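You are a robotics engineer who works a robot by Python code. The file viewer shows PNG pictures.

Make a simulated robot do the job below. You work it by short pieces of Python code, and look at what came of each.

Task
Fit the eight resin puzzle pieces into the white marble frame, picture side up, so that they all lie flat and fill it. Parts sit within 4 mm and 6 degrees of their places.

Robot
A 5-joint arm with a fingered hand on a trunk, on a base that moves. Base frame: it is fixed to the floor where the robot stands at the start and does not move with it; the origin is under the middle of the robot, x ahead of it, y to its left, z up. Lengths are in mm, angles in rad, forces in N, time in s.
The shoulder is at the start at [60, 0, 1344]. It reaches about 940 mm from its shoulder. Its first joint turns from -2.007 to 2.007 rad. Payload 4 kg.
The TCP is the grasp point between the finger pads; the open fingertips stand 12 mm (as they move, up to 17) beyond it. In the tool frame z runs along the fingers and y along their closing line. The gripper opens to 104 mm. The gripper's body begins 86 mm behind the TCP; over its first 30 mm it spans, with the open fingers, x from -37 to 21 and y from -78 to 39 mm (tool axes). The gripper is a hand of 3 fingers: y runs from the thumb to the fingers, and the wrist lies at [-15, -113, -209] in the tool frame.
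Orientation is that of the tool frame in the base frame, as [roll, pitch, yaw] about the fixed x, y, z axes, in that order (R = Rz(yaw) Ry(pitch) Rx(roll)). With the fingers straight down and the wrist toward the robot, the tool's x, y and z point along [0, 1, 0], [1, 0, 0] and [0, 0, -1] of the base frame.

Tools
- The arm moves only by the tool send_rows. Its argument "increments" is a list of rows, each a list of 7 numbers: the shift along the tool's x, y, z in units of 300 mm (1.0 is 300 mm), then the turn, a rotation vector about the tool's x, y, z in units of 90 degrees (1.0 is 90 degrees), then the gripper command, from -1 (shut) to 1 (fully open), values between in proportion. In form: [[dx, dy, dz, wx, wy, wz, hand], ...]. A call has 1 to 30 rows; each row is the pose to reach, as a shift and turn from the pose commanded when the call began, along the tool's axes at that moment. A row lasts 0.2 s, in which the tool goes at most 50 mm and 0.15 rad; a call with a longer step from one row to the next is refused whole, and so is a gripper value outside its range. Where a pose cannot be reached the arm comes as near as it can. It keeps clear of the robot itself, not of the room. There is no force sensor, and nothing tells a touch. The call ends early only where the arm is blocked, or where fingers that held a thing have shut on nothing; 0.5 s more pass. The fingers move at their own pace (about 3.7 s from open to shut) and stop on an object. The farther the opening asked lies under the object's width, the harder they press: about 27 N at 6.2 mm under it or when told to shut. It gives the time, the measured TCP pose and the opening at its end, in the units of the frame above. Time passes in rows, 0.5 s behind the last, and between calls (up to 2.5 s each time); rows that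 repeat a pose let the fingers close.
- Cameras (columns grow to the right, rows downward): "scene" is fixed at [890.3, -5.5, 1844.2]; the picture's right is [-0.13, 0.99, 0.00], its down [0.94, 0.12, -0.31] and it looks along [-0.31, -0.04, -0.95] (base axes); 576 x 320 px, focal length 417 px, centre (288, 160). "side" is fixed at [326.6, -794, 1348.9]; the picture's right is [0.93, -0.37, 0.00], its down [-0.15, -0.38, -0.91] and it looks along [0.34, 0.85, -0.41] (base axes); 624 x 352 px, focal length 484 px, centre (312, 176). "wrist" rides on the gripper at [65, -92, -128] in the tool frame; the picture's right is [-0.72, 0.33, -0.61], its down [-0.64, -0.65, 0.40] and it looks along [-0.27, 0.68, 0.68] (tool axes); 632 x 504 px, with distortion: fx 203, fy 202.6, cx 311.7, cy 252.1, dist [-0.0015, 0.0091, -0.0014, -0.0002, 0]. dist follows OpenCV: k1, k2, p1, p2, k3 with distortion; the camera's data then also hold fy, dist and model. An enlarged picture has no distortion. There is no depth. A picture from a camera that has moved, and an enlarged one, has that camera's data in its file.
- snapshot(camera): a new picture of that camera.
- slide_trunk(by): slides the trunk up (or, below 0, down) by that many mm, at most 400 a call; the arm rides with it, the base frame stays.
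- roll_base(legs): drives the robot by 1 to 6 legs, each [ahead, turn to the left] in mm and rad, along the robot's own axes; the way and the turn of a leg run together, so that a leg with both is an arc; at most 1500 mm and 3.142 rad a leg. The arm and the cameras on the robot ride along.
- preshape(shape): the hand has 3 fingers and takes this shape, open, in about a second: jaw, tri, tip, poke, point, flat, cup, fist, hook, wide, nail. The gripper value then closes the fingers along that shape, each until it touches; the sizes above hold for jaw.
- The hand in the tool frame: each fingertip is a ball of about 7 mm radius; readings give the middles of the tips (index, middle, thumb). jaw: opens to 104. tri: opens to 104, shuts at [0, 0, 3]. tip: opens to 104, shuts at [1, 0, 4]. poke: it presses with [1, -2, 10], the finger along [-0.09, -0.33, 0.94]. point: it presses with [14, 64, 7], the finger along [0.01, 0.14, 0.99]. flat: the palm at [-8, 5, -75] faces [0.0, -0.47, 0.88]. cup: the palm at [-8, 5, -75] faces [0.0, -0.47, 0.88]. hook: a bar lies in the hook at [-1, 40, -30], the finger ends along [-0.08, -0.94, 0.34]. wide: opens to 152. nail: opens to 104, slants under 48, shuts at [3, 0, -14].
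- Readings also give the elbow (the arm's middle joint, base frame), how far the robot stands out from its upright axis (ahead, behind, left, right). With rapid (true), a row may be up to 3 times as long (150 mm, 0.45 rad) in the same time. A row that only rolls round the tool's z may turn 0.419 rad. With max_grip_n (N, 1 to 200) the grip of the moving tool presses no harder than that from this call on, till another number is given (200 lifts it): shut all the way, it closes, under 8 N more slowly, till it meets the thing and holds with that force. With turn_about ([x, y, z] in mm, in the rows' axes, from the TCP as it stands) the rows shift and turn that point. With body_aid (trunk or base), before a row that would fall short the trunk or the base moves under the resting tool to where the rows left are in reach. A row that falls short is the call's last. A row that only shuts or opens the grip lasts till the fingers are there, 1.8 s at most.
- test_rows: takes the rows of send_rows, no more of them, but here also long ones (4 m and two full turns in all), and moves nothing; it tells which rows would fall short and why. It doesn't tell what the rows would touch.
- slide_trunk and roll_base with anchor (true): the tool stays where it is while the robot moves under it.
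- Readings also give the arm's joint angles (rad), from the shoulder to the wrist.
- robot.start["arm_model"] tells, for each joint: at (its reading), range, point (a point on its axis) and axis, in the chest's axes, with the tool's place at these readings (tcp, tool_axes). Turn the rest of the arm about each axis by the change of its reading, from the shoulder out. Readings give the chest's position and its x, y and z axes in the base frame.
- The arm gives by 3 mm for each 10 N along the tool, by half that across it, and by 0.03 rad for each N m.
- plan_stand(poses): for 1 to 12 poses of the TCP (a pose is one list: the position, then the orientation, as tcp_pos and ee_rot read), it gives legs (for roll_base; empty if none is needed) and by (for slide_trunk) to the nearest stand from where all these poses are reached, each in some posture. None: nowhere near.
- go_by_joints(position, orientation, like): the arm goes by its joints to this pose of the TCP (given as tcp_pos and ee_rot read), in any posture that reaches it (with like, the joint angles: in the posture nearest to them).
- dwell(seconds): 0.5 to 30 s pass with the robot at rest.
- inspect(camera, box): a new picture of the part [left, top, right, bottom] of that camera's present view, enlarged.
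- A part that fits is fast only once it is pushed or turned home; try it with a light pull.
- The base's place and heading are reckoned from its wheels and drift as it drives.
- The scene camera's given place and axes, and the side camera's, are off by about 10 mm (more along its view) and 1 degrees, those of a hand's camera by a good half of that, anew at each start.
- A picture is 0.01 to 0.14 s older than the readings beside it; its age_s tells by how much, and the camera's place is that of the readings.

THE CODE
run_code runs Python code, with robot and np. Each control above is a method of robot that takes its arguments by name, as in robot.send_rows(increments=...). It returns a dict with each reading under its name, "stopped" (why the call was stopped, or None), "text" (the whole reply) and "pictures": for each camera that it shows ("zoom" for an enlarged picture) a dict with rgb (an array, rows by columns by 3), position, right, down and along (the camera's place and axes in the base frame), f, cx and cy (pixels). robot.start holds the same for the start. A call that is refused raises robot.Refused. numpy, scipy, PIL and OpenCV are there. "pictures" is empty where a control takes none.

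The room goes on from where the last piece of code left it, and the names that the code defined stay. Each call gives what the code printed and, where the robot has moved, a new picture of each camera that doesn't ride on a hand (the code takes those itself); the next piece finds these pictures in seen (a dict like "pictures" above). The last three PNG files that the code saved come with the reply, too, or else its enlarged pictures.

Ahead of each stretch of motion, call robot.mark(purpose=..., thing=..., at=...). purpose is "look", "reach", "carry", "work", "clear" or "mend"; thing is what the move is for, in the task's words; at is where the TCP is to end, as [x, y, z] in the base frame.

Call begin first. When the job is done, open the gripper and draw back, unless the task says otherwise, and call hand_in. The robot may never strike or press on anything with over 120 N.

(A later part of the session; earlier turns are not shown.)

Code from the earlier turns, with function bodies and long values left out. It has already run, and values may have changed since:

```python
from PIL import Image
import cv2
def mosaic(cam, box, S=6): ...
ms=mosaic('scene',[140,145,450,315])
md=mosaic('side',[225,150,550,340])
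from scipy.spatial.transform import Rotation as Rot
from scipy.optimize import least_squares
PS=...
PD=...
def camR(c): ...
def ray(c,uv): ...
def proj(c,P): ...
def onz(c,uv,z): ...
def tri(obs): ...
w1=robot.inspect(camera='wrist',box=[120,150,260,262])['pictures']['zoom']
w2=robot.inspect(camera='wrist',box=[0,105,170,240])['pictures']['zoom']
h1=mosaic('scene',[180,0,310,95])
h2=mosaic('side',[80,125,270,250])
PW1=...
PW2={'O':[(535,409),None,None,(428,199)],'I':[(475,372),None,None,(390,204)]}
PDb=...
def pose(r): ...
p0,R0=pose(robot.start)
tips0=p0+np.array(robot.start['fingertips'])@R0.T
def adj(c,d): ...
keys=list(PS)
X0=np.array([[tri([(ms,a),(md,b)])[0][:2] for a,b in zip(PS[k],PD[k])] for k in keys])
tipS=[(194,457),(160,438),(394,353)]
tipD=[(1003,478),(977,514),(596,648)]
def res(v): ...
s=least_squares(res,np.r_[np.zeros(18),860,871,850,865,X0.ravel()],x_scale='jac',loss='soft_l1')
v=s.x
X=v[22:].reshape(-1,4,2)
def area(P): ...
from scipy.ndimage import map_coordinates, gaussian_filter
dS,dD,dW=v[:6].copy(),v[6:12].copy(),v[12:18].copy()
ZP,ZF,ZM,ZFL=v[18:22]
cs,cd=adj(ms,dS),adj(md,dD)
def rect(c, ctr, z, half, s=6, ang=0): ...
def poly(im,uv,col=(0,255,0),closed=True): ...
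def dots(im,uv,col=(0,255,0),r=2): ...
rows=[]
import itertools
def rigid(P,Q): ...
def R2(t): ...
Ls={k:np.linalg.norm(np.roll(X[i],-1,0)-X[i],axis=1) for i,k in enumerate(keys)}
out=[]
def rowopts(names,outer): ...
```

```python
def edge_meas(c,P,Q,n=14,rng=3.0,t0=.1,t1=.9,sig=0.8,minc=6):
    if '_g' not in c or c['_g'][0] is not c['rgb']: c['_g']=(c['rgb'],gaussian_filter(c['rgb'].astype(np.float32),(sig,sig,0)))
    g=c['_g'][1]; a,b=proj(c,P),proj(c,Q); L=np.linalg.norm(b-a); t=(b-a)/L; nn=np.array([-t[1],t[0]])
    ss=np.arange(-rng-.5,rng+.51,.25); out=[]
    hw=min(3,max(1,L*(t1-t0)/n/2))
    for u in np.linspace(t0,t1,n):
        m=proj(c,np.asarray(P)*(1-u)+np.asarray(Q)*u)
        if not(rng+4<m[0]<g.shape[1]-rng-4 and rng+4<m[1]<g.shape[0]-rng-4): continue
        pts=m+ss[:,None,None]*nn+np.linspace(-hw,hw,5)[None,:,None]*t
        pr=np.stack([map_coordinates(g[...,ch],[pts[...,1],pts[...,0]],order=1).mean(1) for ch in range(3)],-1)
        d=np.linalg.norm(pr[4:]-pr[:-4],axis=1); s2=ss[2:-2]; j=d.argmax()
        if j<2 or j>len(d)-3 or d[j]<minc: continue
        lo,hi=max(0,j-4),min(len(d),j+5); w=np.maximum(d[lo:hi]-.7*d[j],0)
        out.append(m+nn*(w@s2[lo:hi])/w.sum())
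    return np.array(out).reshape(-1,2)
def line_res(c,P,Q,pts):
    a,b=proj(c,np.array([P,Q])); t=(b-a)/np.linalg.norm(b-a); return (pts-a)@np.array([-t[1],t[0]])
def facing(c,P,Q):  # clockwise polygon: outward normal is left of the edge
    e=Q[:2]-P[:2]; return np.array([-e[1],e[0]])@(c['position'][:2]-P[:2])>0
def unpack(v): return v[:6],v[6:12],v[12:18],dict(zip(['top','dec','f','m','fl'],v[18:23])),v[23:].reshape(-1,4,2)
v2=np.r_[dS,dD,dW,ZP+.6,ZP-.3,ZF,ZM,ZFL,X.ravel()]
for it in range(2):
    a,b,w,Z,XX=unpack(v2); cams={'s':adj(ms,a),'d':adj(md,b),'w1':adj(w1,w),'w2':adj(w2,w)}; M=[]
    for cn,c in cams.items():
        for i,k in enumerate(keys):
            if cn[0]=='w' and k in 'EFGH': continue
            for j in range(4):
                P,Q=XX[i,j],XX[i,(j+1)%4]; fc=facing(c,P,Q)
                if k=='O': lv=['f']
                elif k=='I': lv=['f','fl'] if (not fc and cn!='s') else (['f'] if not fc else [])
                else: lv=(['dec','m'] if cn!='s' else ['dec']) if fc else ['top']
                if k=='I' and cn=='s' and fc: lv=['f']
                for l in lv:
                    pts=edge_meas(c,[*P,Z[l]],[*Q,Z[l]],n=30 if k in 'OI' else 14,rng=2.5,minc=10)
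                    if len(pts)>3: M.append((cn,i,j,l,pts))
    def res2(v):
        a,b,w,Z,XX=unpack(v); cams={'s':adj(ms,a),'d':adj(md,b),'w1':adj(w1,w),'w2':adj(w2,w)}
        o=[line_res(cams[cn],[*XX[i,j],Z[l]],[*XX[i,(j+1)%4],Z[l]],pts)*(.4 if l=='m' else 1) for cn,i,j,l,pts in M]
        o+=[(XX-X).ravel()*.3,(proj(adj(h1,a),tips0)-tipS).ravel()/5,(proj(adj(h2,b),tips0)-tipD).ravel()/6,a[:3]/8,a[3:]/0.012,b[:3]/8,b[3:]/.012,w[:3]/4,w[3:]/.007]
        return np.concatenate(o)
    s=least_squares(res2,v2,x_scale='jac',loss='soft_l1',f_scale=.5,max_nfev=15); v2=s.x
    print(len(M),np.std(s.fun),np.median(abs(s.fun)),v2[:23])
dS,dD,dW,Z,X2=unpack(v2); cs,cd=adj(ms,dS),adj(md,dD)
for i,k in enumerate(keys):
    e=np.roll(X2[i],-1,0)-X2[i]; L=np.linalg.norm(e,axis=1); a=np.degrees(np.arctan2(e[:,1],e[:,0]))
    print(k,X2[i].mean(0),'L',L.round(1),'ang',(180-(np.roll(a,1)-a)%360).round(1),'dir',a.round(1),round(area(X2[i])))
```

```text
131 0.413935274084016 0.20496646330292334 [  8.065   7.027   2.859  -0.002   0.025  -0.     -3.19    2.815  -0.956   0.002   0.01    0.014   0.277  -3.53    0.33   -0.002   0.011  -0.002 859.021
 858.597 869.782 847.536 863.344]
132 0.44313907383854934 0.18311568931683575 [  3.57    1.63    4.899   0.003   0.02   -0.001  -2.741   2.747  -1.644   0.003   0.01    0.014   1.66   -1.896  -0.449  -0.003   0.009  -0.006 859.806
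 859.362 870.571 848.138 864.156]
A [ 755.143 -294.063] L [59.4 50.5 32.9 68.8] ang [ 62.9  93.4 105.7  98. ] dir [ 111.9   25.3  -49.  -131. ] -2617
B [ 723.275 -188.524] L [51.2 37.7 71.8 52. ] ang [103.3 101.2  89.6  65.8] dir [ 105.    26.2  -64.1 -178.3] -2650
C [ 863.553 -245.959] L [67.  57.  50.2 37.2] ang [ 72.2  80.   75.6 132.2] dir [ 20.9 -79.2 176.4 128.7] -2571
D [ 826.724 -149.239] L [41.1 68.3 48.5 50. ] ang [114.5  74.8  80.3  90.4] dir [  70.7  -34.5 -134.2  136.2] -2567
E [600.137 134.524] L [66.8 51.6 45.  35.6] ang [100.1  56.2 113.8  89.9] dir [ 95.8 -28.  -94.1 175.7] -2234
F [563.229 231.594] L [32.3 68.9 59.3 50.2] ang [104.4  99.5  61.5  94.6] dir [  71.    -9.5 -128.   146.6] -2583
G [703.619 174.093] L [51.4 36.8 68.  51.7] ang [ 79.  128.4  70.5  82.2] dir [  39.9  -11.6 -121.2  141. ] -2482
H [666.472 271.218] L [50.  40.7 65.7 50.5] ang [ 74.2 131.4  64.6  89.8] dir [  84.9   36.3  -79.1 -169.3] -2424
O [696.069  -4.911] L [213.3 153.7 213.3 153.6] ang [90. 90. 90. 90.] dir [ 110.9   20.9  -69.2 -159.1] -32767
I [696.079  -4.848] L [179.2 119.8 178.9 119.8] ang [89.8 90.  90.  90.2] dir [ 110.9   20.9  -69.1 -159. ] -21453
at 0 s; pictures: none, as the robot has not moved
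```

```python
FC=X2[8].mean(0); FA=np.radians(20.88); HX,HY=119.8/2,179.1/2
names='ABCDEFGH'
def centroid(P):
    Q=np.roll(P,-1,0); c=P[:,0]*Q[:,1]-P[:,1]*Q[:,0]; return ((P+Q)*c[:,None]).sum(0)/(3*c.sum())
C0={k:centroid(X2[i]) for i,k in enumerate(names)}
rr=dict(zip('DFCEHAGB',(3,1,2,0,2,1,2,0)))
SH={k:np.roll(X2[i]-C0[k],-rr[k],0) for i,k in enumerate(names)}  # verts BL,TL,TR,BR ; edges L,T,R,B
grid=['DFCE','HAGB']; init=[]
for k in names:
    r_=0 if k in grid[0] else 1; c_=grid[r_].index(k)
    init+=[-30+60*r_,67-45*c_,rigid(SH[k],np.array([[-30,22],[30,22],[30,-22],[-30,-22.]]))]
def sd(P,Q,p):
    e=(Q-P)/np.linalg.norm(Q-P); return (p-P)@np.array([-e[1],e[0]])
def gaps(V):
    gi=[];gw=[]
    def pair(a,i,b,j):
        gi.extend([sd(V[a][i],V[a][(i+1)%4],V[b][j]),sd(V[a][i],V[a][(i+1)%4],V[b][(j+1)%4])])
    for g in grid:
        for a,b in zip(g,g[1:]): pair(a,2,b,0)
        gw+=list(HY-V[g[0]][[0,1],1])+list(HY+V[g[3]][[2,3],1])
    for a,b in zip(*grid):
        pair(a,1,b,3); gw+=list(HX+V[a][[0,3],0])+list(HX-V[b][[1,2],0])
    return np.array(gi),np.array(gw)
def lay(v): return {k:SH[k]@R2(v[3*i+2]).T+v[3*i:3*i+2] for i,k in enumerate(names)}
def f(v):
    a,b=gaps(lay(v)); return np.r_[a-v[24],b-v[25]]
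s=least_squares(f,init+[1,1]); LV=s.x; print(LV[24:],gaps(lay(LV)))
for i,k in enumerate(names): print(k,LV[3*i:3*i+2],'turn',(np.degrees(LV[3*i+2]+FA)+180)%360-180, 'pos in frame axes',(C0[k]-FC)@R2(FA))
S=8; can=np.full((130*S,190*S,3),255,np.uint8)
for i,k in enumerate(names):
    th=LV[3*i+2]; ctr=C0[k]-R2(-th)@LV[3*i:3*i+2]
    im,ff=rect(cd if k=='D' else cs,ctr,Z['top'],(95,65),S,-th)
    m=np.zeros(can.shape[:2],np.uint8); uv=ff(SH[k]+C0[k]); cv2.fillPoly(m,[np.round(uv).astype(np.int32)],1); can[m>0]=im[m>0]
    cv2.putText(can,k,tuple(int(a) for a in uv.mean(0)),0,1.5,(255,255,255),3)
Image.fromarray(can).save('a.png')
# table edge and surroundings
print(( onz(cs,[(2,212),(1290,3)],Z['m']-5)[:,:2]-FC)@R2(FA), 'robot', (np.zeros(2)-FC)@R2(FA))
Image.fromarray(mosaic('side',[0,0,624,352],3)['rgb']).save('b.png');Image.fromarray(mosaic('scene',[0,0,576,320],3)['rgb']).save('c.png')
```

```text
[1.204 1.119] (array([1.04 , 1.209, 1.12 , 1.201, 1.143, 1.211, 1.389, 1.173, 1.24 , 1.243, 1.245, 1.209, 1.618, 1.169, 1.023, 1.16 , 1.157, 1.315, 0.973, 1.236]), array([1.121, 0.802, 1.132, 1.133, 1.319, 1.227, 1.133, 1.07 , 1.281, 1.276, 1.26 , 1.365, 1.021, 1.053, 1.003, 0.97 , 1.156, 1.108, 1.241, 1.073, 1.075,
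       0.991, 1.158, 0.889]))
A [26.94  20.212] turn -20.089185984321205 pos in frame axes [ -50.2   -292.944]
B [ 26.735 -68.147] turn -94.92422202636376 pos in frame axes [ -38.903 -182.762]
C [-32.438 -24.754] turn -169.97734293589002 pos in frame axes [  73.087 -283.91 ]
D [-30.11   65.871] turn -114.93775897711717 pos in frame axes [  72.131 -181.621]
E [-29.791 -66.469] turn -64.97912818302102 pos in frame axes [-40.494 166.234]
F [-26.88   23.332] turn 39.94539324847648 pos in frame axes [-37.099 267.167]
G [ 31.282 -22.309] turn 150.0696177314603 pos in frame axes [ 69.752 162.5  ]
H [31.635 67.579] turn 100.06963010258767 pos in frame axes [ 71.603 266.867]
[[-187.229 -354.777]
 [-152.54   195.645]] robot [-648.607  252.675]
at 0 s; pictures: a.png, b.png, c.png
```

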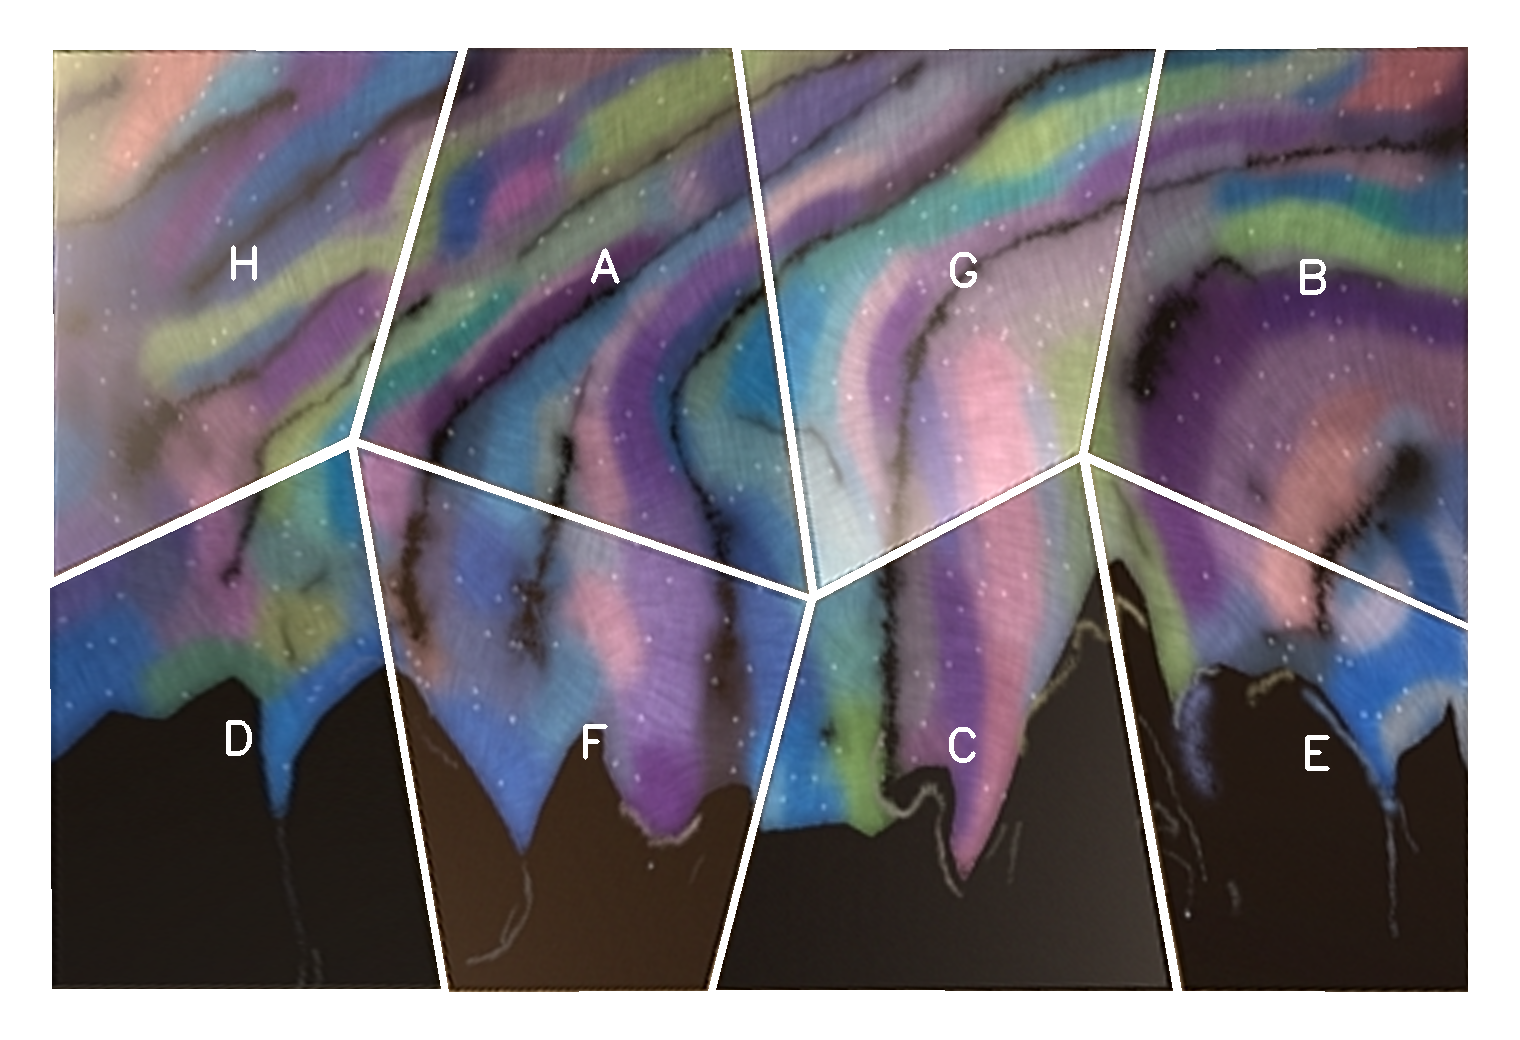

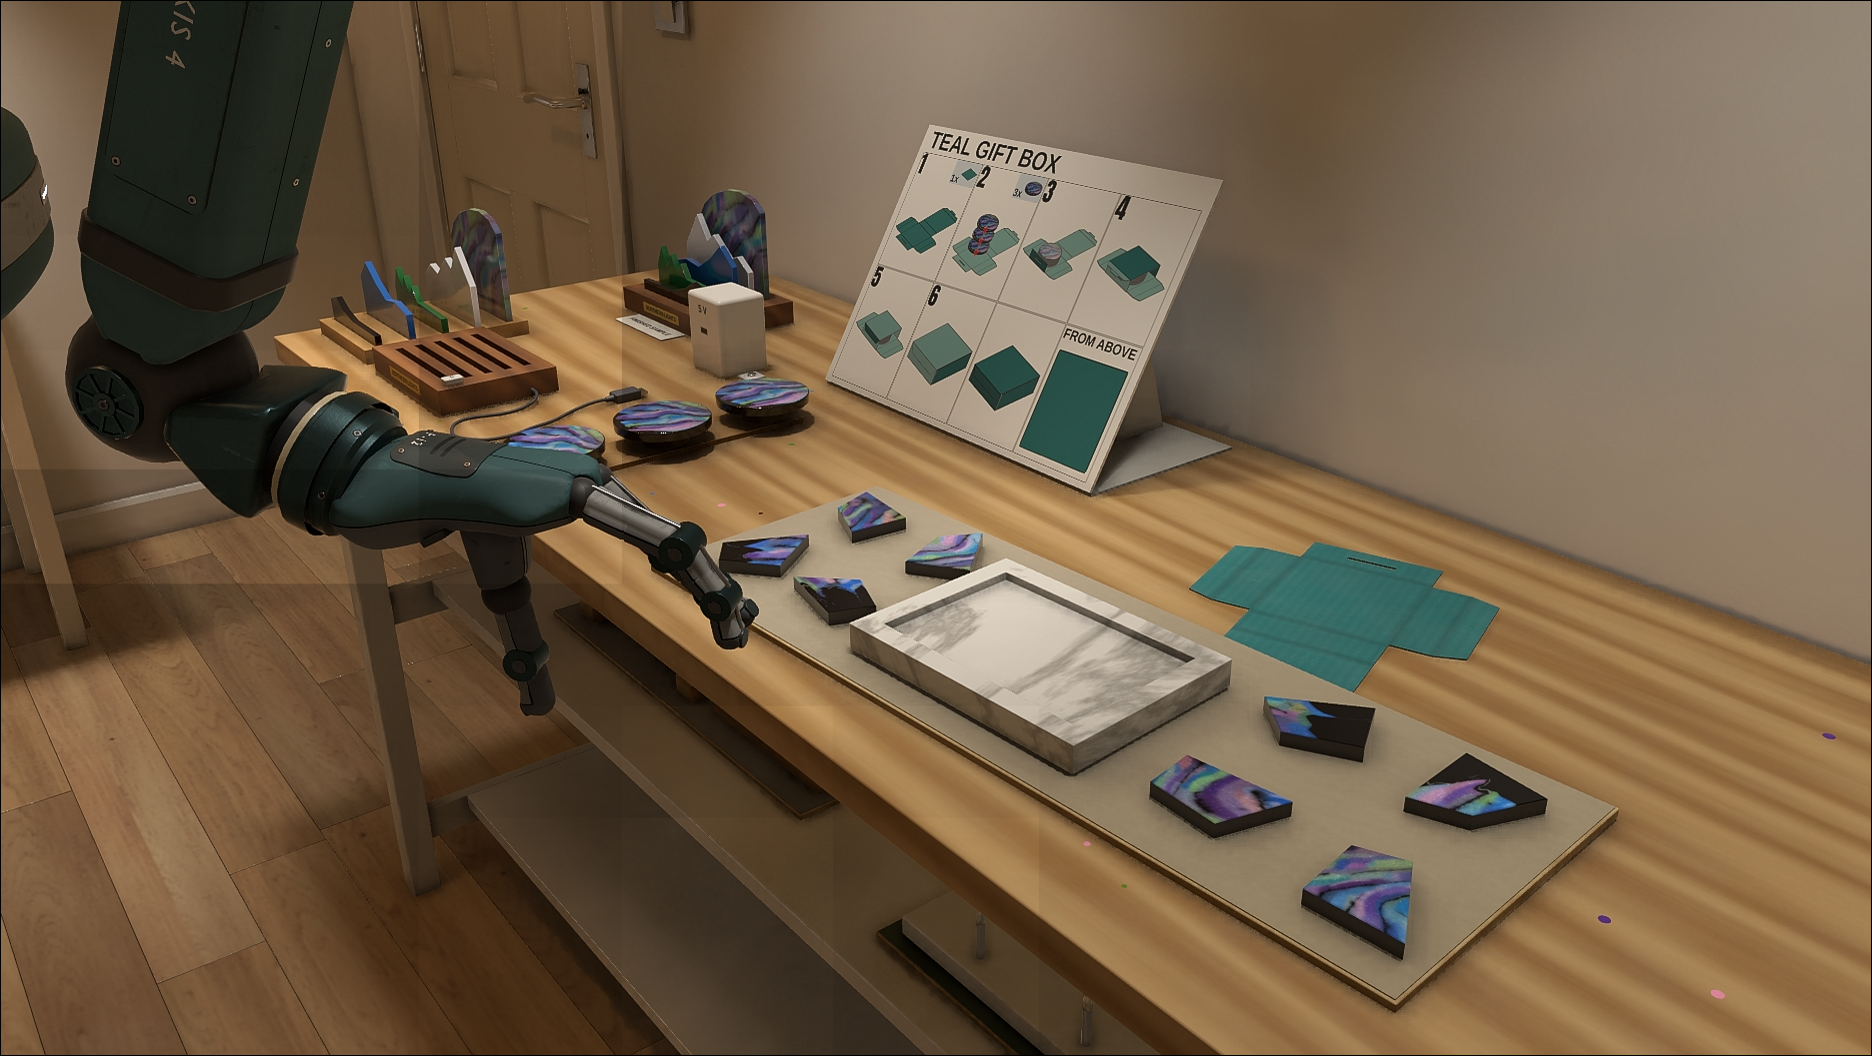

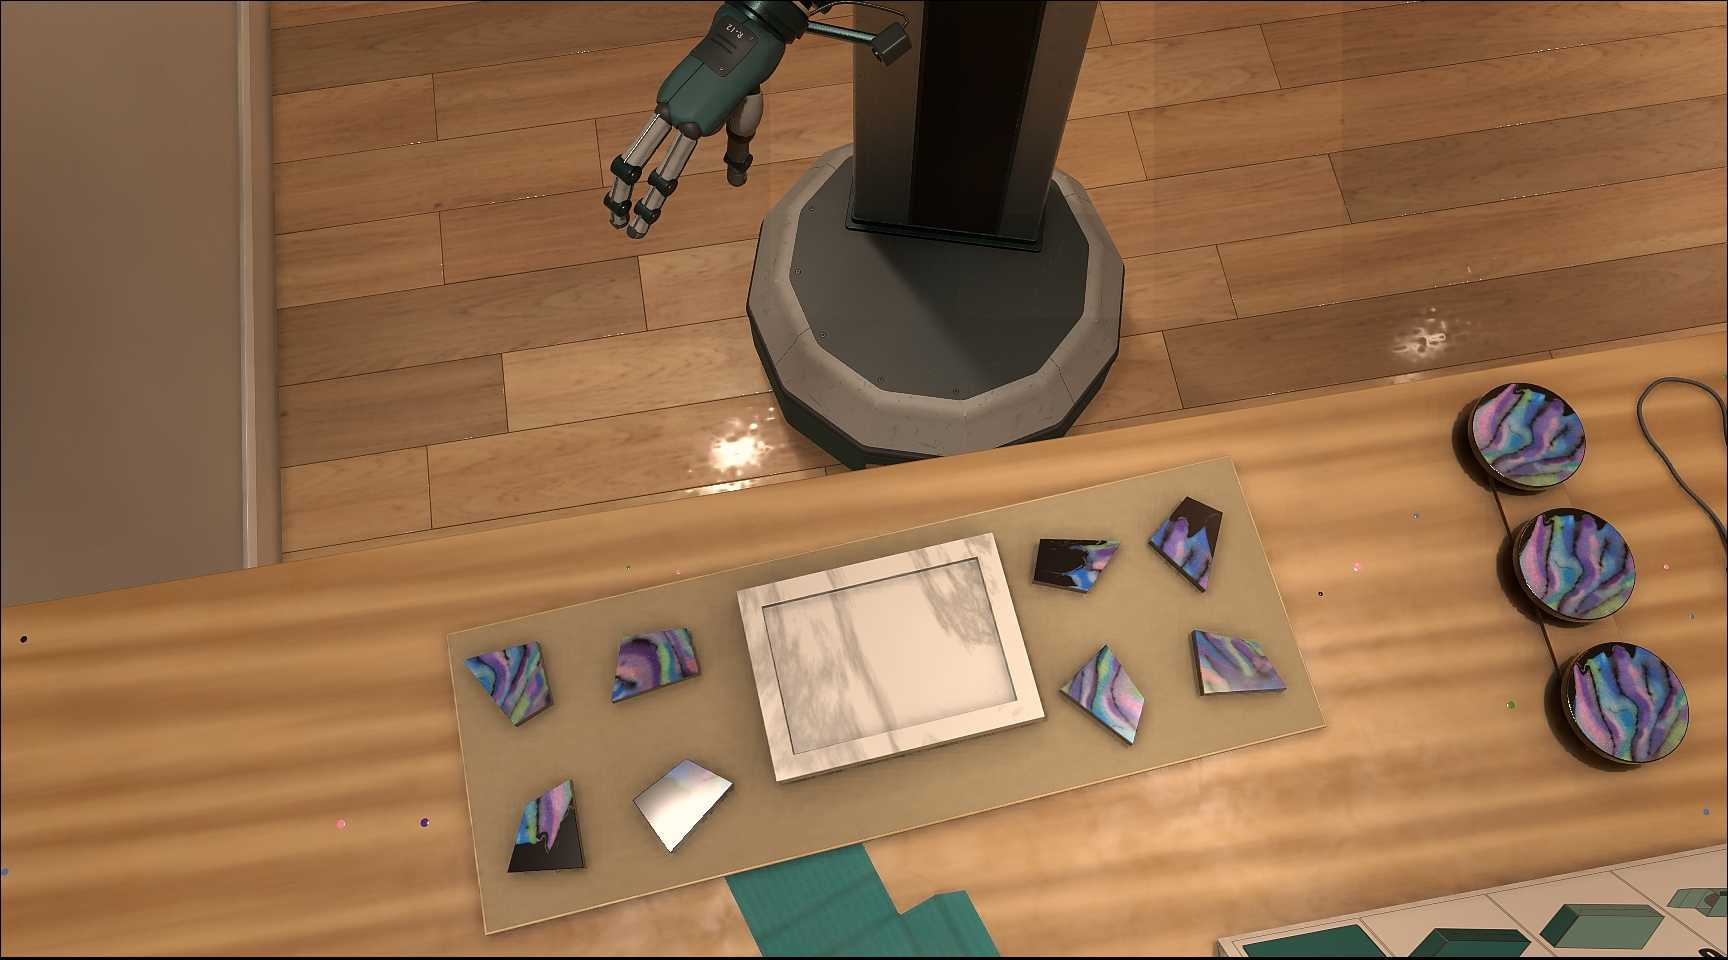

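```python
fs=adj(mosaic('scene',[0,0,576,320],3),dS); fd=adj(mosaic('side',[0,0,624,352],3),dD)
ZT=Z['m']-6
e=onz(fs,[(2,608),(1726,334)],ZT); TA=np.arctan2(*(e[1]-e[0])[[1,0]])-np.pi/2; print('TA',np.degrees(TA))
toT=lambda P:(np.asarray(P)[...,:2]-FC)@R2(TA)
frT=lambda Q:np.asarray(Q)@R2(TA).T+FC
print('edge',toT(e)); print('wall',toT(onz(fs,[(272,5),(282,560)],0))); print('robot',toT([0,0]))
print('leg',toT(onz(fd,[(415,893),(438,888)],0)),'other leg',toT(onz(fd,[(68,648),(86,643)],0)))
for z in (150,200,250): print('shelf',z,toT(onz(fd,[(470,800),(716,1054)],z)))
print('table corner',toT(onz(fd,[(275,337),(1872,662)],ZT)),'card',toT(onz(fd,[(827,383),(1093,495)],ZT)), 'coasters',toT(onz(fs,[(1528,435),(1577,565),(1625,703)],ZT+30)))
for z in (150,200,250): print('base',z,onz(fs,[(748,308),(1124,268),(868,450),(970,456)],z)[:,:2].round())
AM=robot.start['arm_model']; 
def fk(q):
    R=np.eye(3);t=np.zeros(3)
    for i in (0,1,3,5,6):
        ax=np.array(AM['axis'][i]);ax/=np.linalg.norm(ax);pt=np.array(AM['point'][i]);Ri=Rot.from_rotvec(ax*(q[i]-AM['at'][i])).as_matrix()
        t=t+R@(pt-Ri@pt);R=R@Ri
    return R@AM['tcp']+t,R@np.array(AM['tool_axes']).T
TAx=np.array(AM['tool_axes']); aT=TAx@AM['axis'][6]; aT/=np.linalg.norm(aT); wT=TAx@(np.array(AM['point'][5])-AM['tcp']); print('roll axis',aT,'wrist',wT)
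def toolR(yaw,phi=0,psi=0):
    y=np.array([np.cos(yaw),np.sin(yaw),0]);z=np.array([0,0,-1.]);R=np.c_[np.cross(y,z),y,z]
    return R@Rot.from_rotvec([psi,0,0]).as_matrix()@Rot.from_rotvec([0,phi,0]).as_matrix()
def row(pc,Rc,p,R,g): return [*(Rc.T@(np.asarray(p)-pc)/300),*(Rot.from_matrix(Rc.T@R).as_rotvec()/(np.pi/2)),g]
for p,yaw,phi in [([650,15,900],0,0),([650,0,900],.5,0),([550,0,900],np.pi-.2,.15),([550,0,900],np.pi-.2,-.15)]:
    print(robot.test_rows(increments=[[float(a) for a in row(p0,R0,p,toolR(yaw,phi),1)]])['text'])
print(robot.plan_stand(poses=[[*FC,880,*Rot.from_matrix(toolR(TA)).as_euler('xyz')]])['text'])
print(robot.plan_stand(poses=[[*FC,880,*Rot.from_matrix(toolR(TA+np.pi,.2)).as_euler('xyz')]])['text'])
Image.fromarray(mosaic('scene',[230,0,400,170],6)['rgb']).save('a.png')
```

```text
TA 17.07041350752275
edge [[-162.985 -707.471]
 [-162.985  788.826]]
wall [[-1510.701  -834.93 ]
 [ -463.271  -835.747]]
robot [-663.962  209.023]
leg [[-136.371 1176.169]
 [-105.905 1166.186]] other leg [[-392.005 2332.006]
 [-360.775 2332.188]]
shelf 150 [[ -50.189 1129.083]
 [ -25.986  483.845]]
shelf 200 [[ -72.592 1055.101]
 [ -49.4    436.809]]
shelf 250 [[-94.996 981.118]
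 [-72.815 389.773]]
table corner [[-168.501 1189.862]
 [ 461.728 -351.727]] card [[247.054 614.293]
 [252.839 205.15 ]] coasters [[-91.407 562.242]
 [ 23.216 563.005]
 [135.846 560.656]]
base 150 [[  57. -279.]
 [ -86.  280.]
 [ 260.  -70.]
 [ 250.   77.]]
base 200 [[  81. -271.]
 [ -57.  272.]
 [ 279.  -68.]
 [ 269.   75.]]
base 250 [[ 106. -263.]
 [ -28.  264.]
 [ 297.  -66.]
 [ 288.   73.]]
roll axis [-0.     0.602  0.799] wrist [ -15.182 -113.456 -209.251]
would fall short: row 1 (row 1: joint 3 at its end (1 is at the shoulder); short by 331.0 mm and 0.716 rad; another posture of the arm reaches the last pose; with body_aid the robot looks for a place from which the rows are in reach)
fingertips at the last pose, as now bent (base frame): [[709.0, 20.0, 896.0], [710.0, 3.0, 895.0], [592.0, 14.0, 897.0]]
would fall short: row 1 (row 1: the arm can't take that pose from this posture; short by 298.0 mm and 1.047 rad; no clear posture reaches the last pose from here; with body_aid the robot looks for a place from which the rows are in reach)
fingertips at the last pose, as now bent (base frame): [[699.0, 32.0, 896.0], [708.0, 18.0, 895.0], [599.0, -29.0, 897.0]]
would fall short: row 1 (row 1: joint 3 at its end (1 is at the shoulder); short by 277.0 mm and 2.723 rad; no clear posture reaches the last pose from here; with body_aid the robot looks for a place from which the rows are in reach)
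fingertips at the last pose, as now bent (base frame): [[493.0, 5.0, 897.0], [495.0, 21.0, 893.0], [609.0, -13.0, 897.0]]
would fall short: row 1 (row 1: joint 3 at its end (1 is at the shoulder); short by 277.0 mm and 2.793 rad; no clear posture reaches the last pose from here; with body_aid the robot looks for a place from which the rows are in reach)
fingertips at the last pose, as now bent (base frame): [[493.0, 6.0, 895.0], [496.0, 23.0, 897.0], [609.0, -12.0, 897.0]]
legs: [[0.0, -0.588], [270.4, 0.0], [0.0, 0.588]]
by: 0.0
legs: [[0.0, -0.38], [403.9, 0.0], [0.0, 0.642]]
by: 0.0
at 0 s; pictures: scene, side, a.png
```

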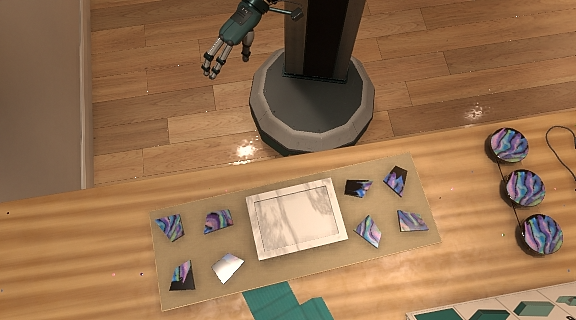

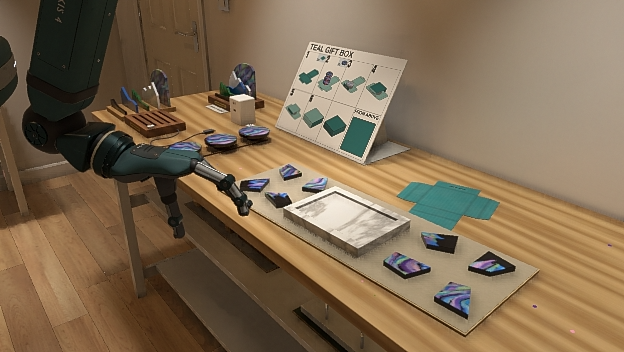

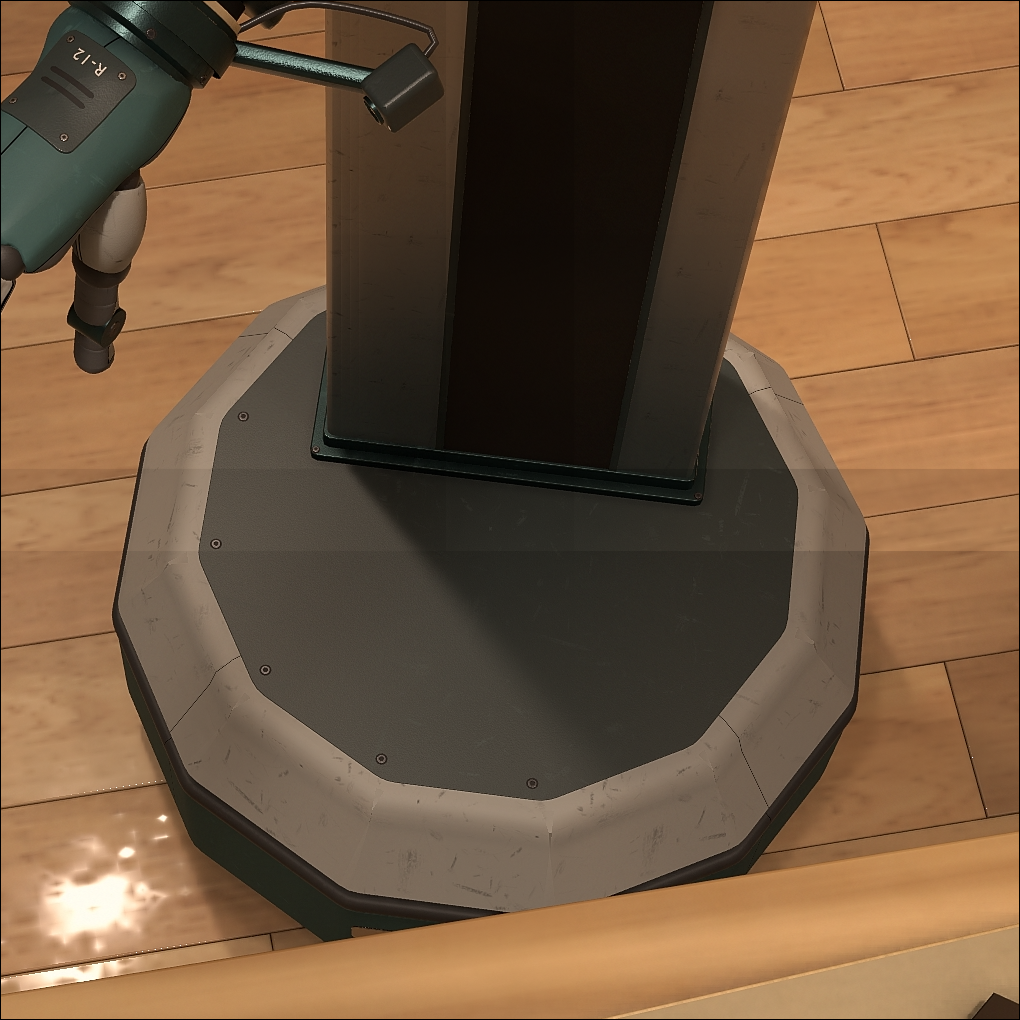

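```python
wrap=lambda a:(a+np.pi)%(2*np.pi)-np.pi
def pinch(k,gam,r=7.):
    # closing line along gam (world, piece as it lies at start); returns ball centres rel. centroid, friction angle, corner margin
    P=SH[k]; d=np.array([np.cos(gam),np.sin(gam)]); n_=np.array([-d[1],d[0]])
    E=np.roll(P,-1,0)-P; L=np.linalg.norm(E,axis=1); E=E/L[:,None]; N=np.c_[-E[:,1],E[:,0]]; h=(N*P).sum(1)+r
    off=0
    for it in range(6):
        o=n_*off; B=[];J=[]
        for sg in(1,-1):
            den=N@(sg*d); t=np.where(den>1e-6,(h-N@o)/np.maximum(den,1e-6),1e9); j=t.argmin(); B.append(o+sg*d*t[j]);J.append(j)
        Cn=[b-r*N[j] for b,j in zip(B,J)]; l=Cn[0]-Cn[1]; l/=np.linalg.norm(l)
        off-=Cn[0]@np.array([-l[1],l[0]])
    fa=max(np.degrees(np.arccos(min(1,abs(l@N[j])))) for j in J)
    mg=min(min((c-P[j])@E[j],L[j]-(c-P[j])@E[j]) for c,j in zip(Cn,J))
    return dict(f=B[0],t=B[1],fa=fa,mg=mg,J=J,w=np.linalg.norm(B[0]-B[1])-2*r,mid=(B[0]+B[1])/2)
def target(k,sol):
    i=names.index(k); a=FA+sol*np.pi
    return FC+R2(a)@LV[3*i:3*i+2], wrap(LV[3*i+2]+a)
def stand(p,R,us):
    a=R@aT; W=np.asarray(p)[:2]+(R@wT)[:2]; al=wrap(np.arctan2(a[1],a[0])-TA); fl=abs(al)>np.pi/2
    if fl: al=wrap(al+np.pi)
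    Wt=toT(W); d=(Wt[0]-us)/np.cos(al)
    return np.degrees(al),d,Wt[1]-d*np.sin(al),fl
def options(k,sol,us,famax=22,phimax=30,dmax=660):
    T,th=target(k,sol); o=[]
    for g in range(0,360,2):
        gam=np.radians(g)+TA; pc=pinch(k,gam)
        if pc['fa']>famax or pc['mg']<7: continue
        for ph in range(-phimax,phimax+1,2):
            a=stand(C0[k]+pc['mid'],toolR(gam,np.radians(ph)),us); b=stand(T+R2(th)@pc['mid'],toolR(gam+th,np.radians(ph)),us)
            if max(a[1],b[1])>dmax or min(a[2],b[2])<-540 or max(a[2],b[2])>800: continue
            if (a[3] or b[3]) and abs(ph)<10: continue
            o.append(dict(g=g,ph=ph,fa=pc['fa'],mg=pc['mg'],J=pc['J'],w=pc['w'],a=a,b=b))
    return o
def show(k,o): print(k,'g',o['g'],'ph',o['ph'],'fa %.0f mg %.0f w %.0f'%(o['fa'],o['mg'],o['w']),'LTRB'[o['J'][0]],'| pick az %.0f d %.0f w %.0f fl %d'%o['a'],'| place az %.0f d %.0f w %.0f fl %d'%o['b'])
for us in(-514,-420):
  for sol in(0,1):
    print('lane',us,'sol',sol)
    for k in names:
        o=options(k,sol,us)
        if not o: print(k,'none'); continue
        for par in(0,1):
            oo=[x for x in o if x['J'][0]%2==par]
            if oo: show(k,min(oo,key=lambda x:abs(x['a'][2]-x['b'][2])/300+(x['fa']/15)**2+(x['ph']/25)**2+x['b'][3]*.5))
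```

```text
lane -514 sol 0
A g 296 ph 30 fa 19 mg 16 w 46 R | pick az -30 d 380 w -50 fl 0 | place az -51 d 648 w 625 fl 0
A g 14 ph 0 fa 10 mg 11 w 58 T | pick az 14 d 391 w -431 fl 0 | place az -6 d 431 w 65 fl 0
B none
C g 8 ph -10 fa 14 mg 12 w 55 B | pick az -5 d 492 w -232 fl 0 | place az 5 d 600 w -63 fl 1
D g 310 ph 10 fa 14 mg 19 w 59 B | pick az -37 d 607 w 242 fl 0 | place az 28 d 652 w -162 fl 1
E g 344 ph 22 fa 5 mg 14 w 41 R | pick az 10 d 335 w 44 fl 0 | place az -55 d 654 w 560 fl 0
E g 58 ph -10 fa 13 mg 8 w 53 T | pick az 45 d 543 w -309 fl 0 | place az -20 d 400 w 102 fl 0
F g 314 ph 6 fa 10 mg 10 w 58 T | pick az -38 d 446 w 597 fl 0 | place az 2 d 366 w -16 fl 0
G none
H none
lane -514 sol 1
A g 194 ph 10 fa 10 mg 11 w 58 B | pick az 27 d 655 w -514 fl 1 | place az 7 d 369 w -106 fl 0
B g 0 ph -30 fa 10 mg 23 w 44 R | pick az -34 d 447 w 154 fl 0 | place az 52 d 612 w -519 fl 0
B g 272 ph 30 fa 19 mg 17 w 61 B | pick az -54 d 626 w 435 fl 0 | place az 31 d 420 w -261 fl 0
C g 8 ph 0 fa 14 mg 12 w 55 B | pick az 8 d 500 w -381 fl 0 | place az 18 d 464 w -168 fl 0
D g 312 ph 6 fa 13 mg 18 w 59 B | pick az -40 d 645 w 298 fl 0 | place az 25 d 497 w -344 fl 0
E g 166 ph 26 fa 8 mg 13 w 41 L | pick az 16 d 624 w 63 fl 1 | place az -49 d 629 w 635 fl 0
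E g 238 ph -30 fa 13 mg 8 w 53 B | pick az 24 d 659 w -65 fl 1 | place az -41 d 580 w 551 fl 0
F g 136 ph 12 fa 11 mg 11 w 58 B | pick az -29 d 658 w 544 fl 1 | place az 11 d 437 w -157 fl 0
G g 304 ph 26 fa 12 mg 24 w 42 L | pick az -26 d 469 w 407 fl 0 | place az -56 d 656 w 669 fl 0
G g 48 ph -10 fa 14 mg 12 w 57 B | pick az 35 d 586 w -238 fl 0 | place az 5 d 368 w -26 fl 0
H g 352 ph 30 fa 16 mg 22 w 43 L | pick az 26 d 486 w -39 fl 0 | place az -54 d 628 w 551 fl 0
lane -420 sol 0
A g 290 ph 28 fa 12 mg 19 w 46 R | pick az -38 d 313 w -32 fl 0 | place az -58 d 636 w 678 fl 0
A g 14 ph 0 fa 10 mg 11 w 58 T | pick az 14 d 295 w -407 fl 0 | place az -6 d 336 w 55 fl 0
B g 176 ph -30 fa 15 mg 25 w 44 L | pick az -38 d 630 w 101 fl 1 | place az 48 d 509 w -539 fl 0
B g 268 ph 26 fa 14 mg 14 w 61 B | pick az -62 d 615 w 477 fl 0 | place az 23 d 630 w -223 fl 1
C g 188 ph -10 fa 14 mg 12 w 55 T | pick az -5 d 629 w -231 fl 1 | place az 5 d 276 w -64 fl 0
D g 206 ph -30 fa 15 mg 19 w 44 L | pick az -8 d 651 w -123 fl 1 | place az 57 d 552 w -516 fl 0
D g 312 ph 10 fa 13 mg 18 w 59 B | pick az -35 d 475 w 145 fl 0 | place az 30 d 553 w -129 fl 1
E g 344 ph 18 fa 5 mg 14 w 41 R | pick az 6 d 241 w 91 fl 0 | place az -59 d 574 w 520 fl 0
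E g 58 ph -8 fa 13 mg 8 w 53 T | pick az 48 d 439 w -252 fl 0 | place az -17 d 294 w 47 fl 0
F g 48 ph -28 fa 16 mg 20 w 46 L | pick az 16 d 233 w 172 fl 0 | place az 56 d 539 w -537 fl 0
F g 314 ph 4 fa 10 mg 10 w 58 T | pick az -41 d 345 w 552 fl 0 | place az -1 d 272 w 7 fl 0
G g 228 ph -18 fa 14 mg 12 w 57 T | pick az 26 d 656 w -66 fl 1 | place az -4 d 330 w 15 fl 0
H g 168 ph 30 fa 11 mg 20 w 42 R | pick az 22 d 655 w 123 fl 1 | place az -58 d 633 w 726 fl 0
H g 278 ph 28 fa 15 mg 10 w 54 T | pick az -50 d 539 w 780 fl 0 | place az 50 d 583 w -520 fl 0
lane -420 sol 1
A g 112 ph 30 fa 14 mg 18 w 46 L | pick az -34 d 657 w 17 fl 1 | place az -55 d 468 w 467 fl 0
A g 194 ph 10 fa 10 mg 11 w 58 B | pick az 27 d 550 w -466 fl 1 | place az 7 d 275 w -95 fl 0
B g 2 ph -26 fa 7 mg 22 w 44 R | pick az -28 d 313 w 38 fl 0 | place az 57 d 557 w -511 fl 0
B g 268 ph 26 fa 14 mg 14 w 61 B | pick az -62 d 615 w 477 fl 0 | place az 23 d 284 w -138 fl 0
C g 8 ph 0 fa 14 mg 12 w 55 B | pick az 8 d 405 w -367 fl 0 | place az 18 d 365 w -137 fl 0
D g 312 ph 6 fa 13 mg 18 w 59 B | pick az -40 d 522 w 219 fl 0 | place az 25 d 394 w -300 fl 0
E g 164 ph 20 fa 5 mg 14 w 41 L | pick az 8 d 508 w 139 fl 1 | place az -57 d 623 w 688 fl 0
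E g 238 ph -10 fa 13 mg 8 w 53 B | pick az 45 d 632 w -202 fl 1 | place az -20 d 360 w 227 fl 0
F g 134 ph 10 fa 10 mg 10 w 58 B | pick az -33 d 570 w 530 fl 1 | place az 7 d 336 w -100 fl 0
G g 302 ph 22 fa 10 mg 23 w 42 L | pick az -32 d 400 w 425 fl 0 | place az -62 d 612 w 668 fl 0
G g 48 ph -8 fa 14 mg 12 w 57 B | pick az 38 d 494 w -207 fl 0 | place az 8 d 277 w -37 fl 0
H g 346 ph 28 fa 8 mg 19 w 42 L | pick az 18 d 354 w 82 fl 0 | place az -62 d 619 w 598 fl 0
at 0 s; pictures: none, as the robot has not moved
```

```python
u1=adj(robot.inspect(camera='wrist',box=[0,250,170,385])['pictures']['zoom'],dW)
u2=adj(robot.inspect(camera='wrist',box=[165,250,335,385])['pictures']['zoom'],dW)
im=np.hstack([u1['rgb'],u2['rgb']]).astype(float); Image.fromarray((255*(im/255)**.6).astype(np.uint8)).save('a.png')
u3=adj(mosaic('side',[100,160,420,352],6),dD); Image.fromarray((255*(u3['rgb']/255)**.6).astype(np.uint8)).save('b.png')
```

```text
at 0 s; pictures: a.png, b.png
```

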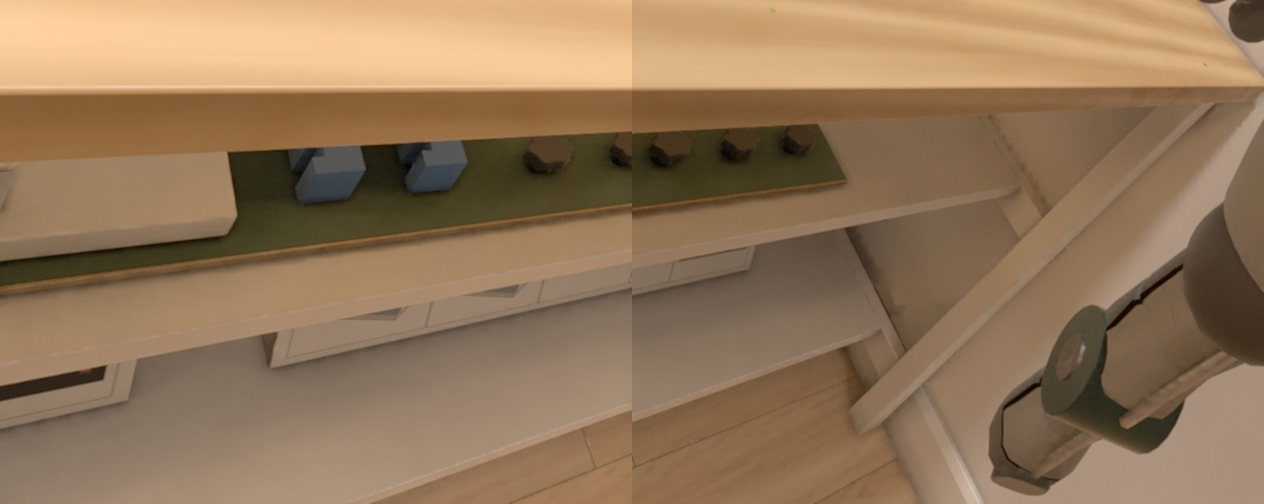

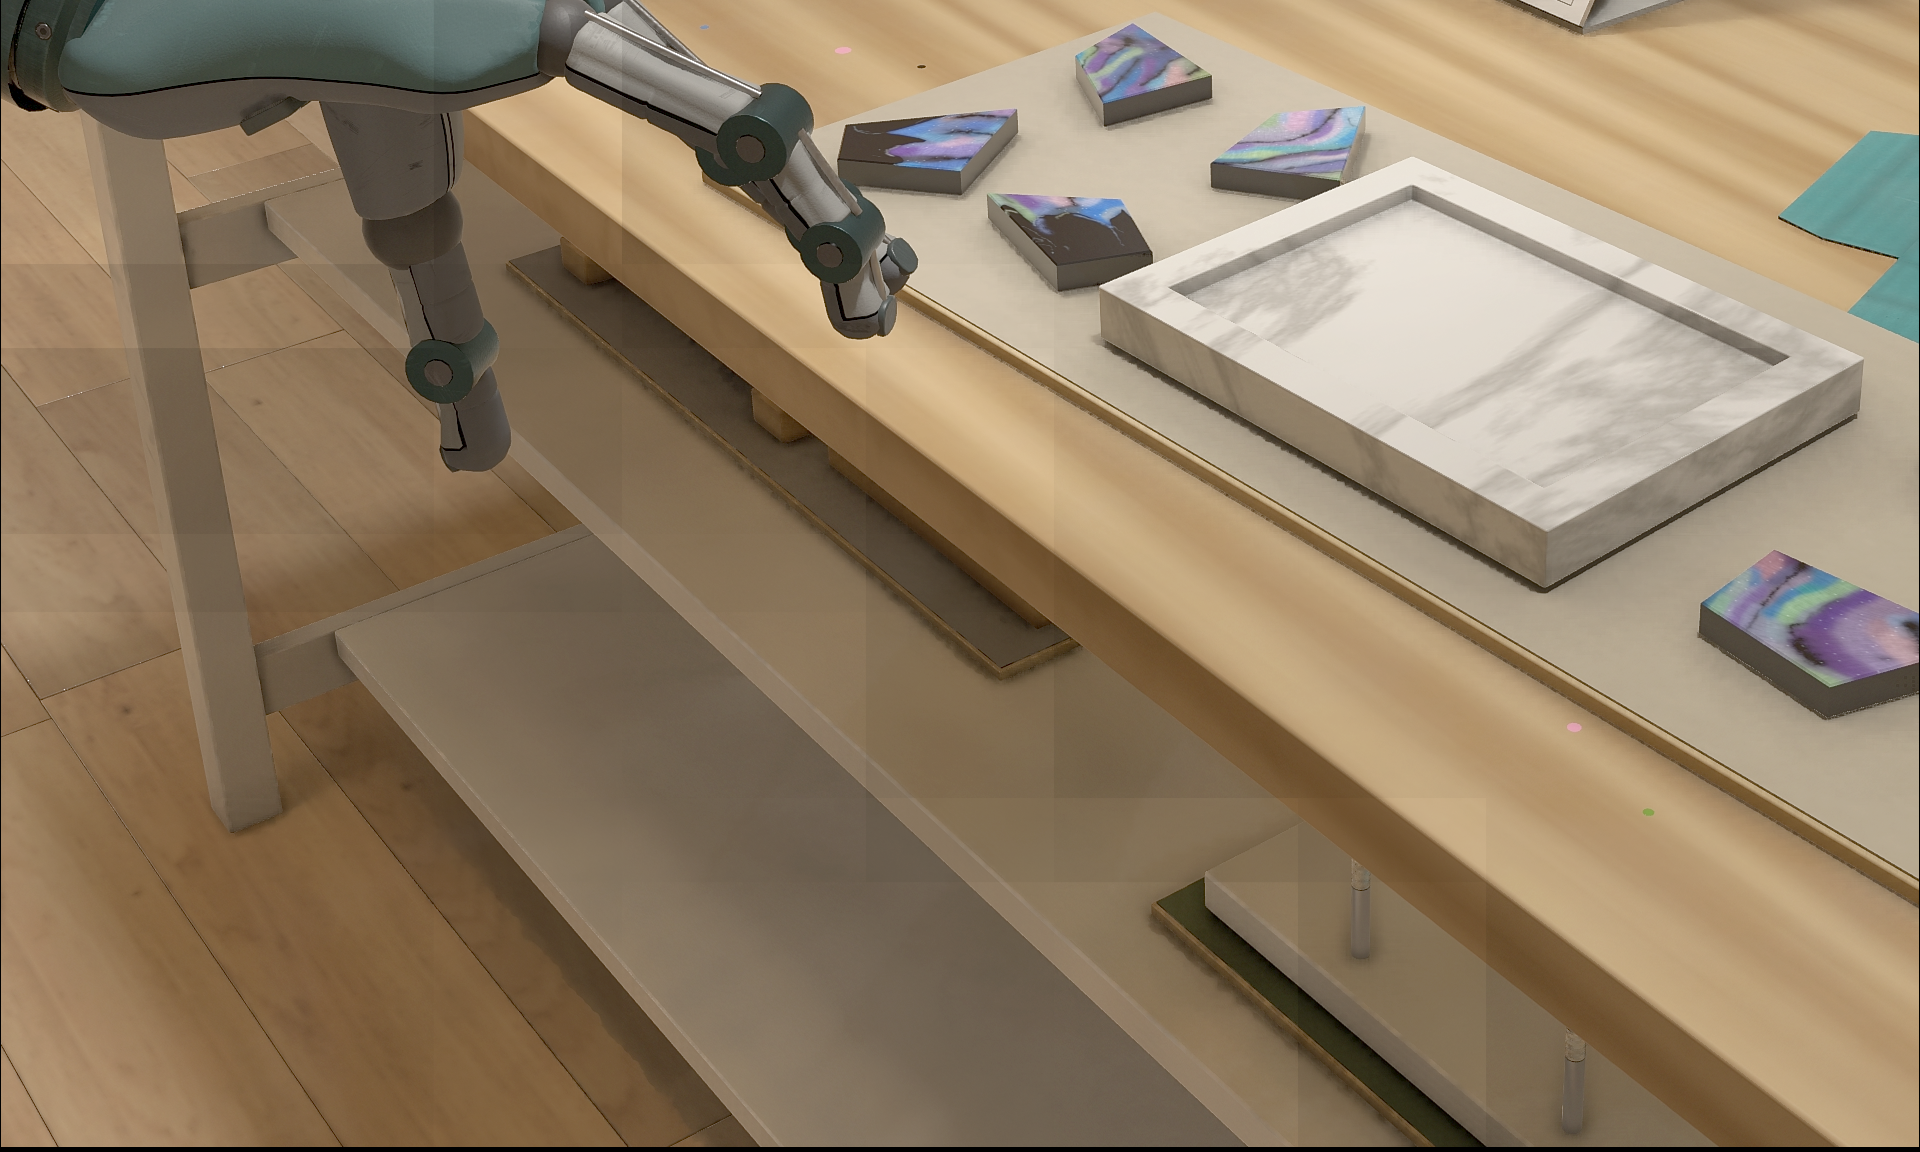

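```python
def onw(c,uv,w):
    d=ray(c,uv); n=np.r_[R2(TA)[:,1],0]; t=(w-toT(c['position'])[1])/(d@n); P=c['position']+t*d; return toT(P),P[2]
print(onw(u3,(335,632),1170),onw(u3,(265,203),1170)); lg=toT(onz(u2,(860-632,433),0)); print(lg,onw(u2,(1020-632,186),lg[1]),onw(u2,(882-632,330),lg[1]))
OPT={(k,s_):options(k,s_,-415,famax=20,phimax=32,dmax=655) for k in names for s_ in(0,1)}
NB={}
for r_,g in enumerate(grid):
    for c_,k in enumerate(g): NB[k]=[g[c_-1] if c_ else None,grid[1][c_] if r_==0 else None,g[c_+1] if c_<3 else None,grid[0][c_] if r_ else None]
Wb=np.arange(-540,801,20); nb=len(Wb); MV=np.where(np.eye(nb),0,1+abs(Wb[:,None]-Wb)/700)
def gcost(x): return (x['fa']/15)**2+.7*(x['ph']/25)**2+max(0,11-x['mg'])*.2+x['b'][3]*.7+sum(max(0,y[1]-620)/60+max(0,260-y[1])/30+max(0,-480-y[2])/80 for y in(x['a'],x['b']))
def solve(sol,w0=50,done='',free=True):
    arr={}
    for k in names:
        o=OPT[k,sol]; ia=np.array([abs(Wb-x['a'][2]).argmin() for x in o]); ib=np.array([abs(Wb-x['b'][2]).argmin() for x in o])
        arr[k]=(ia,ib,np.array([gcost(x) for x in o])+np.maximum(MV[ia,ib],.6),np.array([x['J'][0]%2 for x in o]))
    m0=sum(1<<names.index(k) for k in done)
    best={m0:(abs(Wb-w0)/700 if free else np.where(abs(Wb-w0)<=10,0,1e3),[[] for _ in Wb])}
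    for m in range(256):
        if m not in best: continue
        c,pth=best[m]; T=c[:,None]+MV; c2=T.min(0); fr=T.argmin(0)
        for i,k in enumerate(names):
            if m>>i&1: continue
            ia,ib,gc,par=arr[k]; blk=np.array([any(n and m>>names.index(n)&1 for n in NB[k][p::2]) for p in(0,1)])
            tot=c2[ia]+gc+1.0*blk[par]; cc,pp=best.setdefault(m|1<<i,(np.full(nb,1e9),[None]*nb))
            for b in np.unique(ib):
                j=np.where(ib==b)[0]; j=j[tot[j].argmin()]
                if tot[j]<cc[b]: cc[b]=tot[j]; pp[b]=pth[fr[ia[j]]]+[(k,j)]
    c,p=best[255]; print('sol',sol,c.min())
    for k,j in p[c.argmin()]: show(k,OPT[k,sol][j])
solve(0);solve(1)
```

```text
(array([ -40.661, 1170.   ]), np.float64(131.01548070732474)) (array([ -38.324, 1170.   ]), np.float64(478.2258237104568))
[-135.734 -802.135] (array([ -36.164, -802.135]), np.float64(478.6381098448039)) (array([ -42.02 , -802.135]), np.float64(131.47209358567545))
sol 0 28.542366073541146
D g 312 ph 10 fa 13 mg 18 w 59 B | pick az -35 d 469 w 142 fl 0 | place az 30 d 547 w -126 fl 1
E g 58 ph -16 fa 13 mg 8 w 53 T | pick az 38 d 338 w -121 fl 0 | place az -27 d 314 w 130 fl 0
H g 170 ph 28 fa 14 mg 21 w 42 R | pick az 22 d 646 w 121 fl 1 | place az -58 d 622 w 710 fl 0
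F g 316 ph -6 fa 11 mg 11 w 58 T | pick az -52 d 454 w 707 fl 0 | place az -12 d 277 w 93 fl 0
B g 174 ph -28 fa 18 mg 25 w 44 L | pick az -38 d 623 w 102 fl 1 | place az 47 d 503 w -530 fl 0
A g 14 ph 10 fa 10 mg 11 w 58 T | pick az 27 d 325 w -518 fl 0 | place az 7 d 328 w -56 fl 0
C g 188 ph -10 fa 14 mg 12 w 55 T | pick az -5 d 624 w -231 fl 1 | place az 5 d 271 w -64 fl 0
G g 228 ph -18 fa 14 mg 12 w 57 T | pick az 26 d 650 w -63 fl 1 | place az -4 d 325 w 15 fl 0
sol 1 25.039577709774964
H g 348 ph 32 fa 11 mg 20 w 42 L | pick az 23 d 361 w 33 fl 0 | place az -57 d 492 w 460 fl 0
F g 136 ph 16 fa 11 mg 11 w 58 B | pick az -24 d 535 w 455 fl 1 | place az 16 d 342 w -179 fl 0
E g 238 ph -12 fa 13 mg 8 w 53 B | pick az 43 d 608 w -170 fl 1 | place az -22 d 361 w 249 fl 0
D g 310 ph 6 fa 14 mg 19 w 59 B | pick az -42 d 534 w 244 fl 0 | place az 23 d 379 w -278 fl 0
A g 194 ph -12 fa 10 mg 11 w 58 B | pick az -1 d 504 w -281 fl 1 | place az -22 d 297 w 127 fl 0
B g 356 ph -28 fa 15 mg 25 w 44 R | pick az -36 d 346 w 111 fl 0 | place az 49 d 430 w -359 fl 0
C g 8 ph 0 fa 14 mg 12 w 55 B | pick az 8 d 400 w -367 fl 0 | place az 18 d 360 w -136 fl 0
G g 48 ph -12 fa 14 mg 12 w 57 B | pick az 33 d 446 w -137 fl 0 | place az 3 d 266 w 2 fl 0
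at 0 s; pictures: none, as the robot has not moved
```

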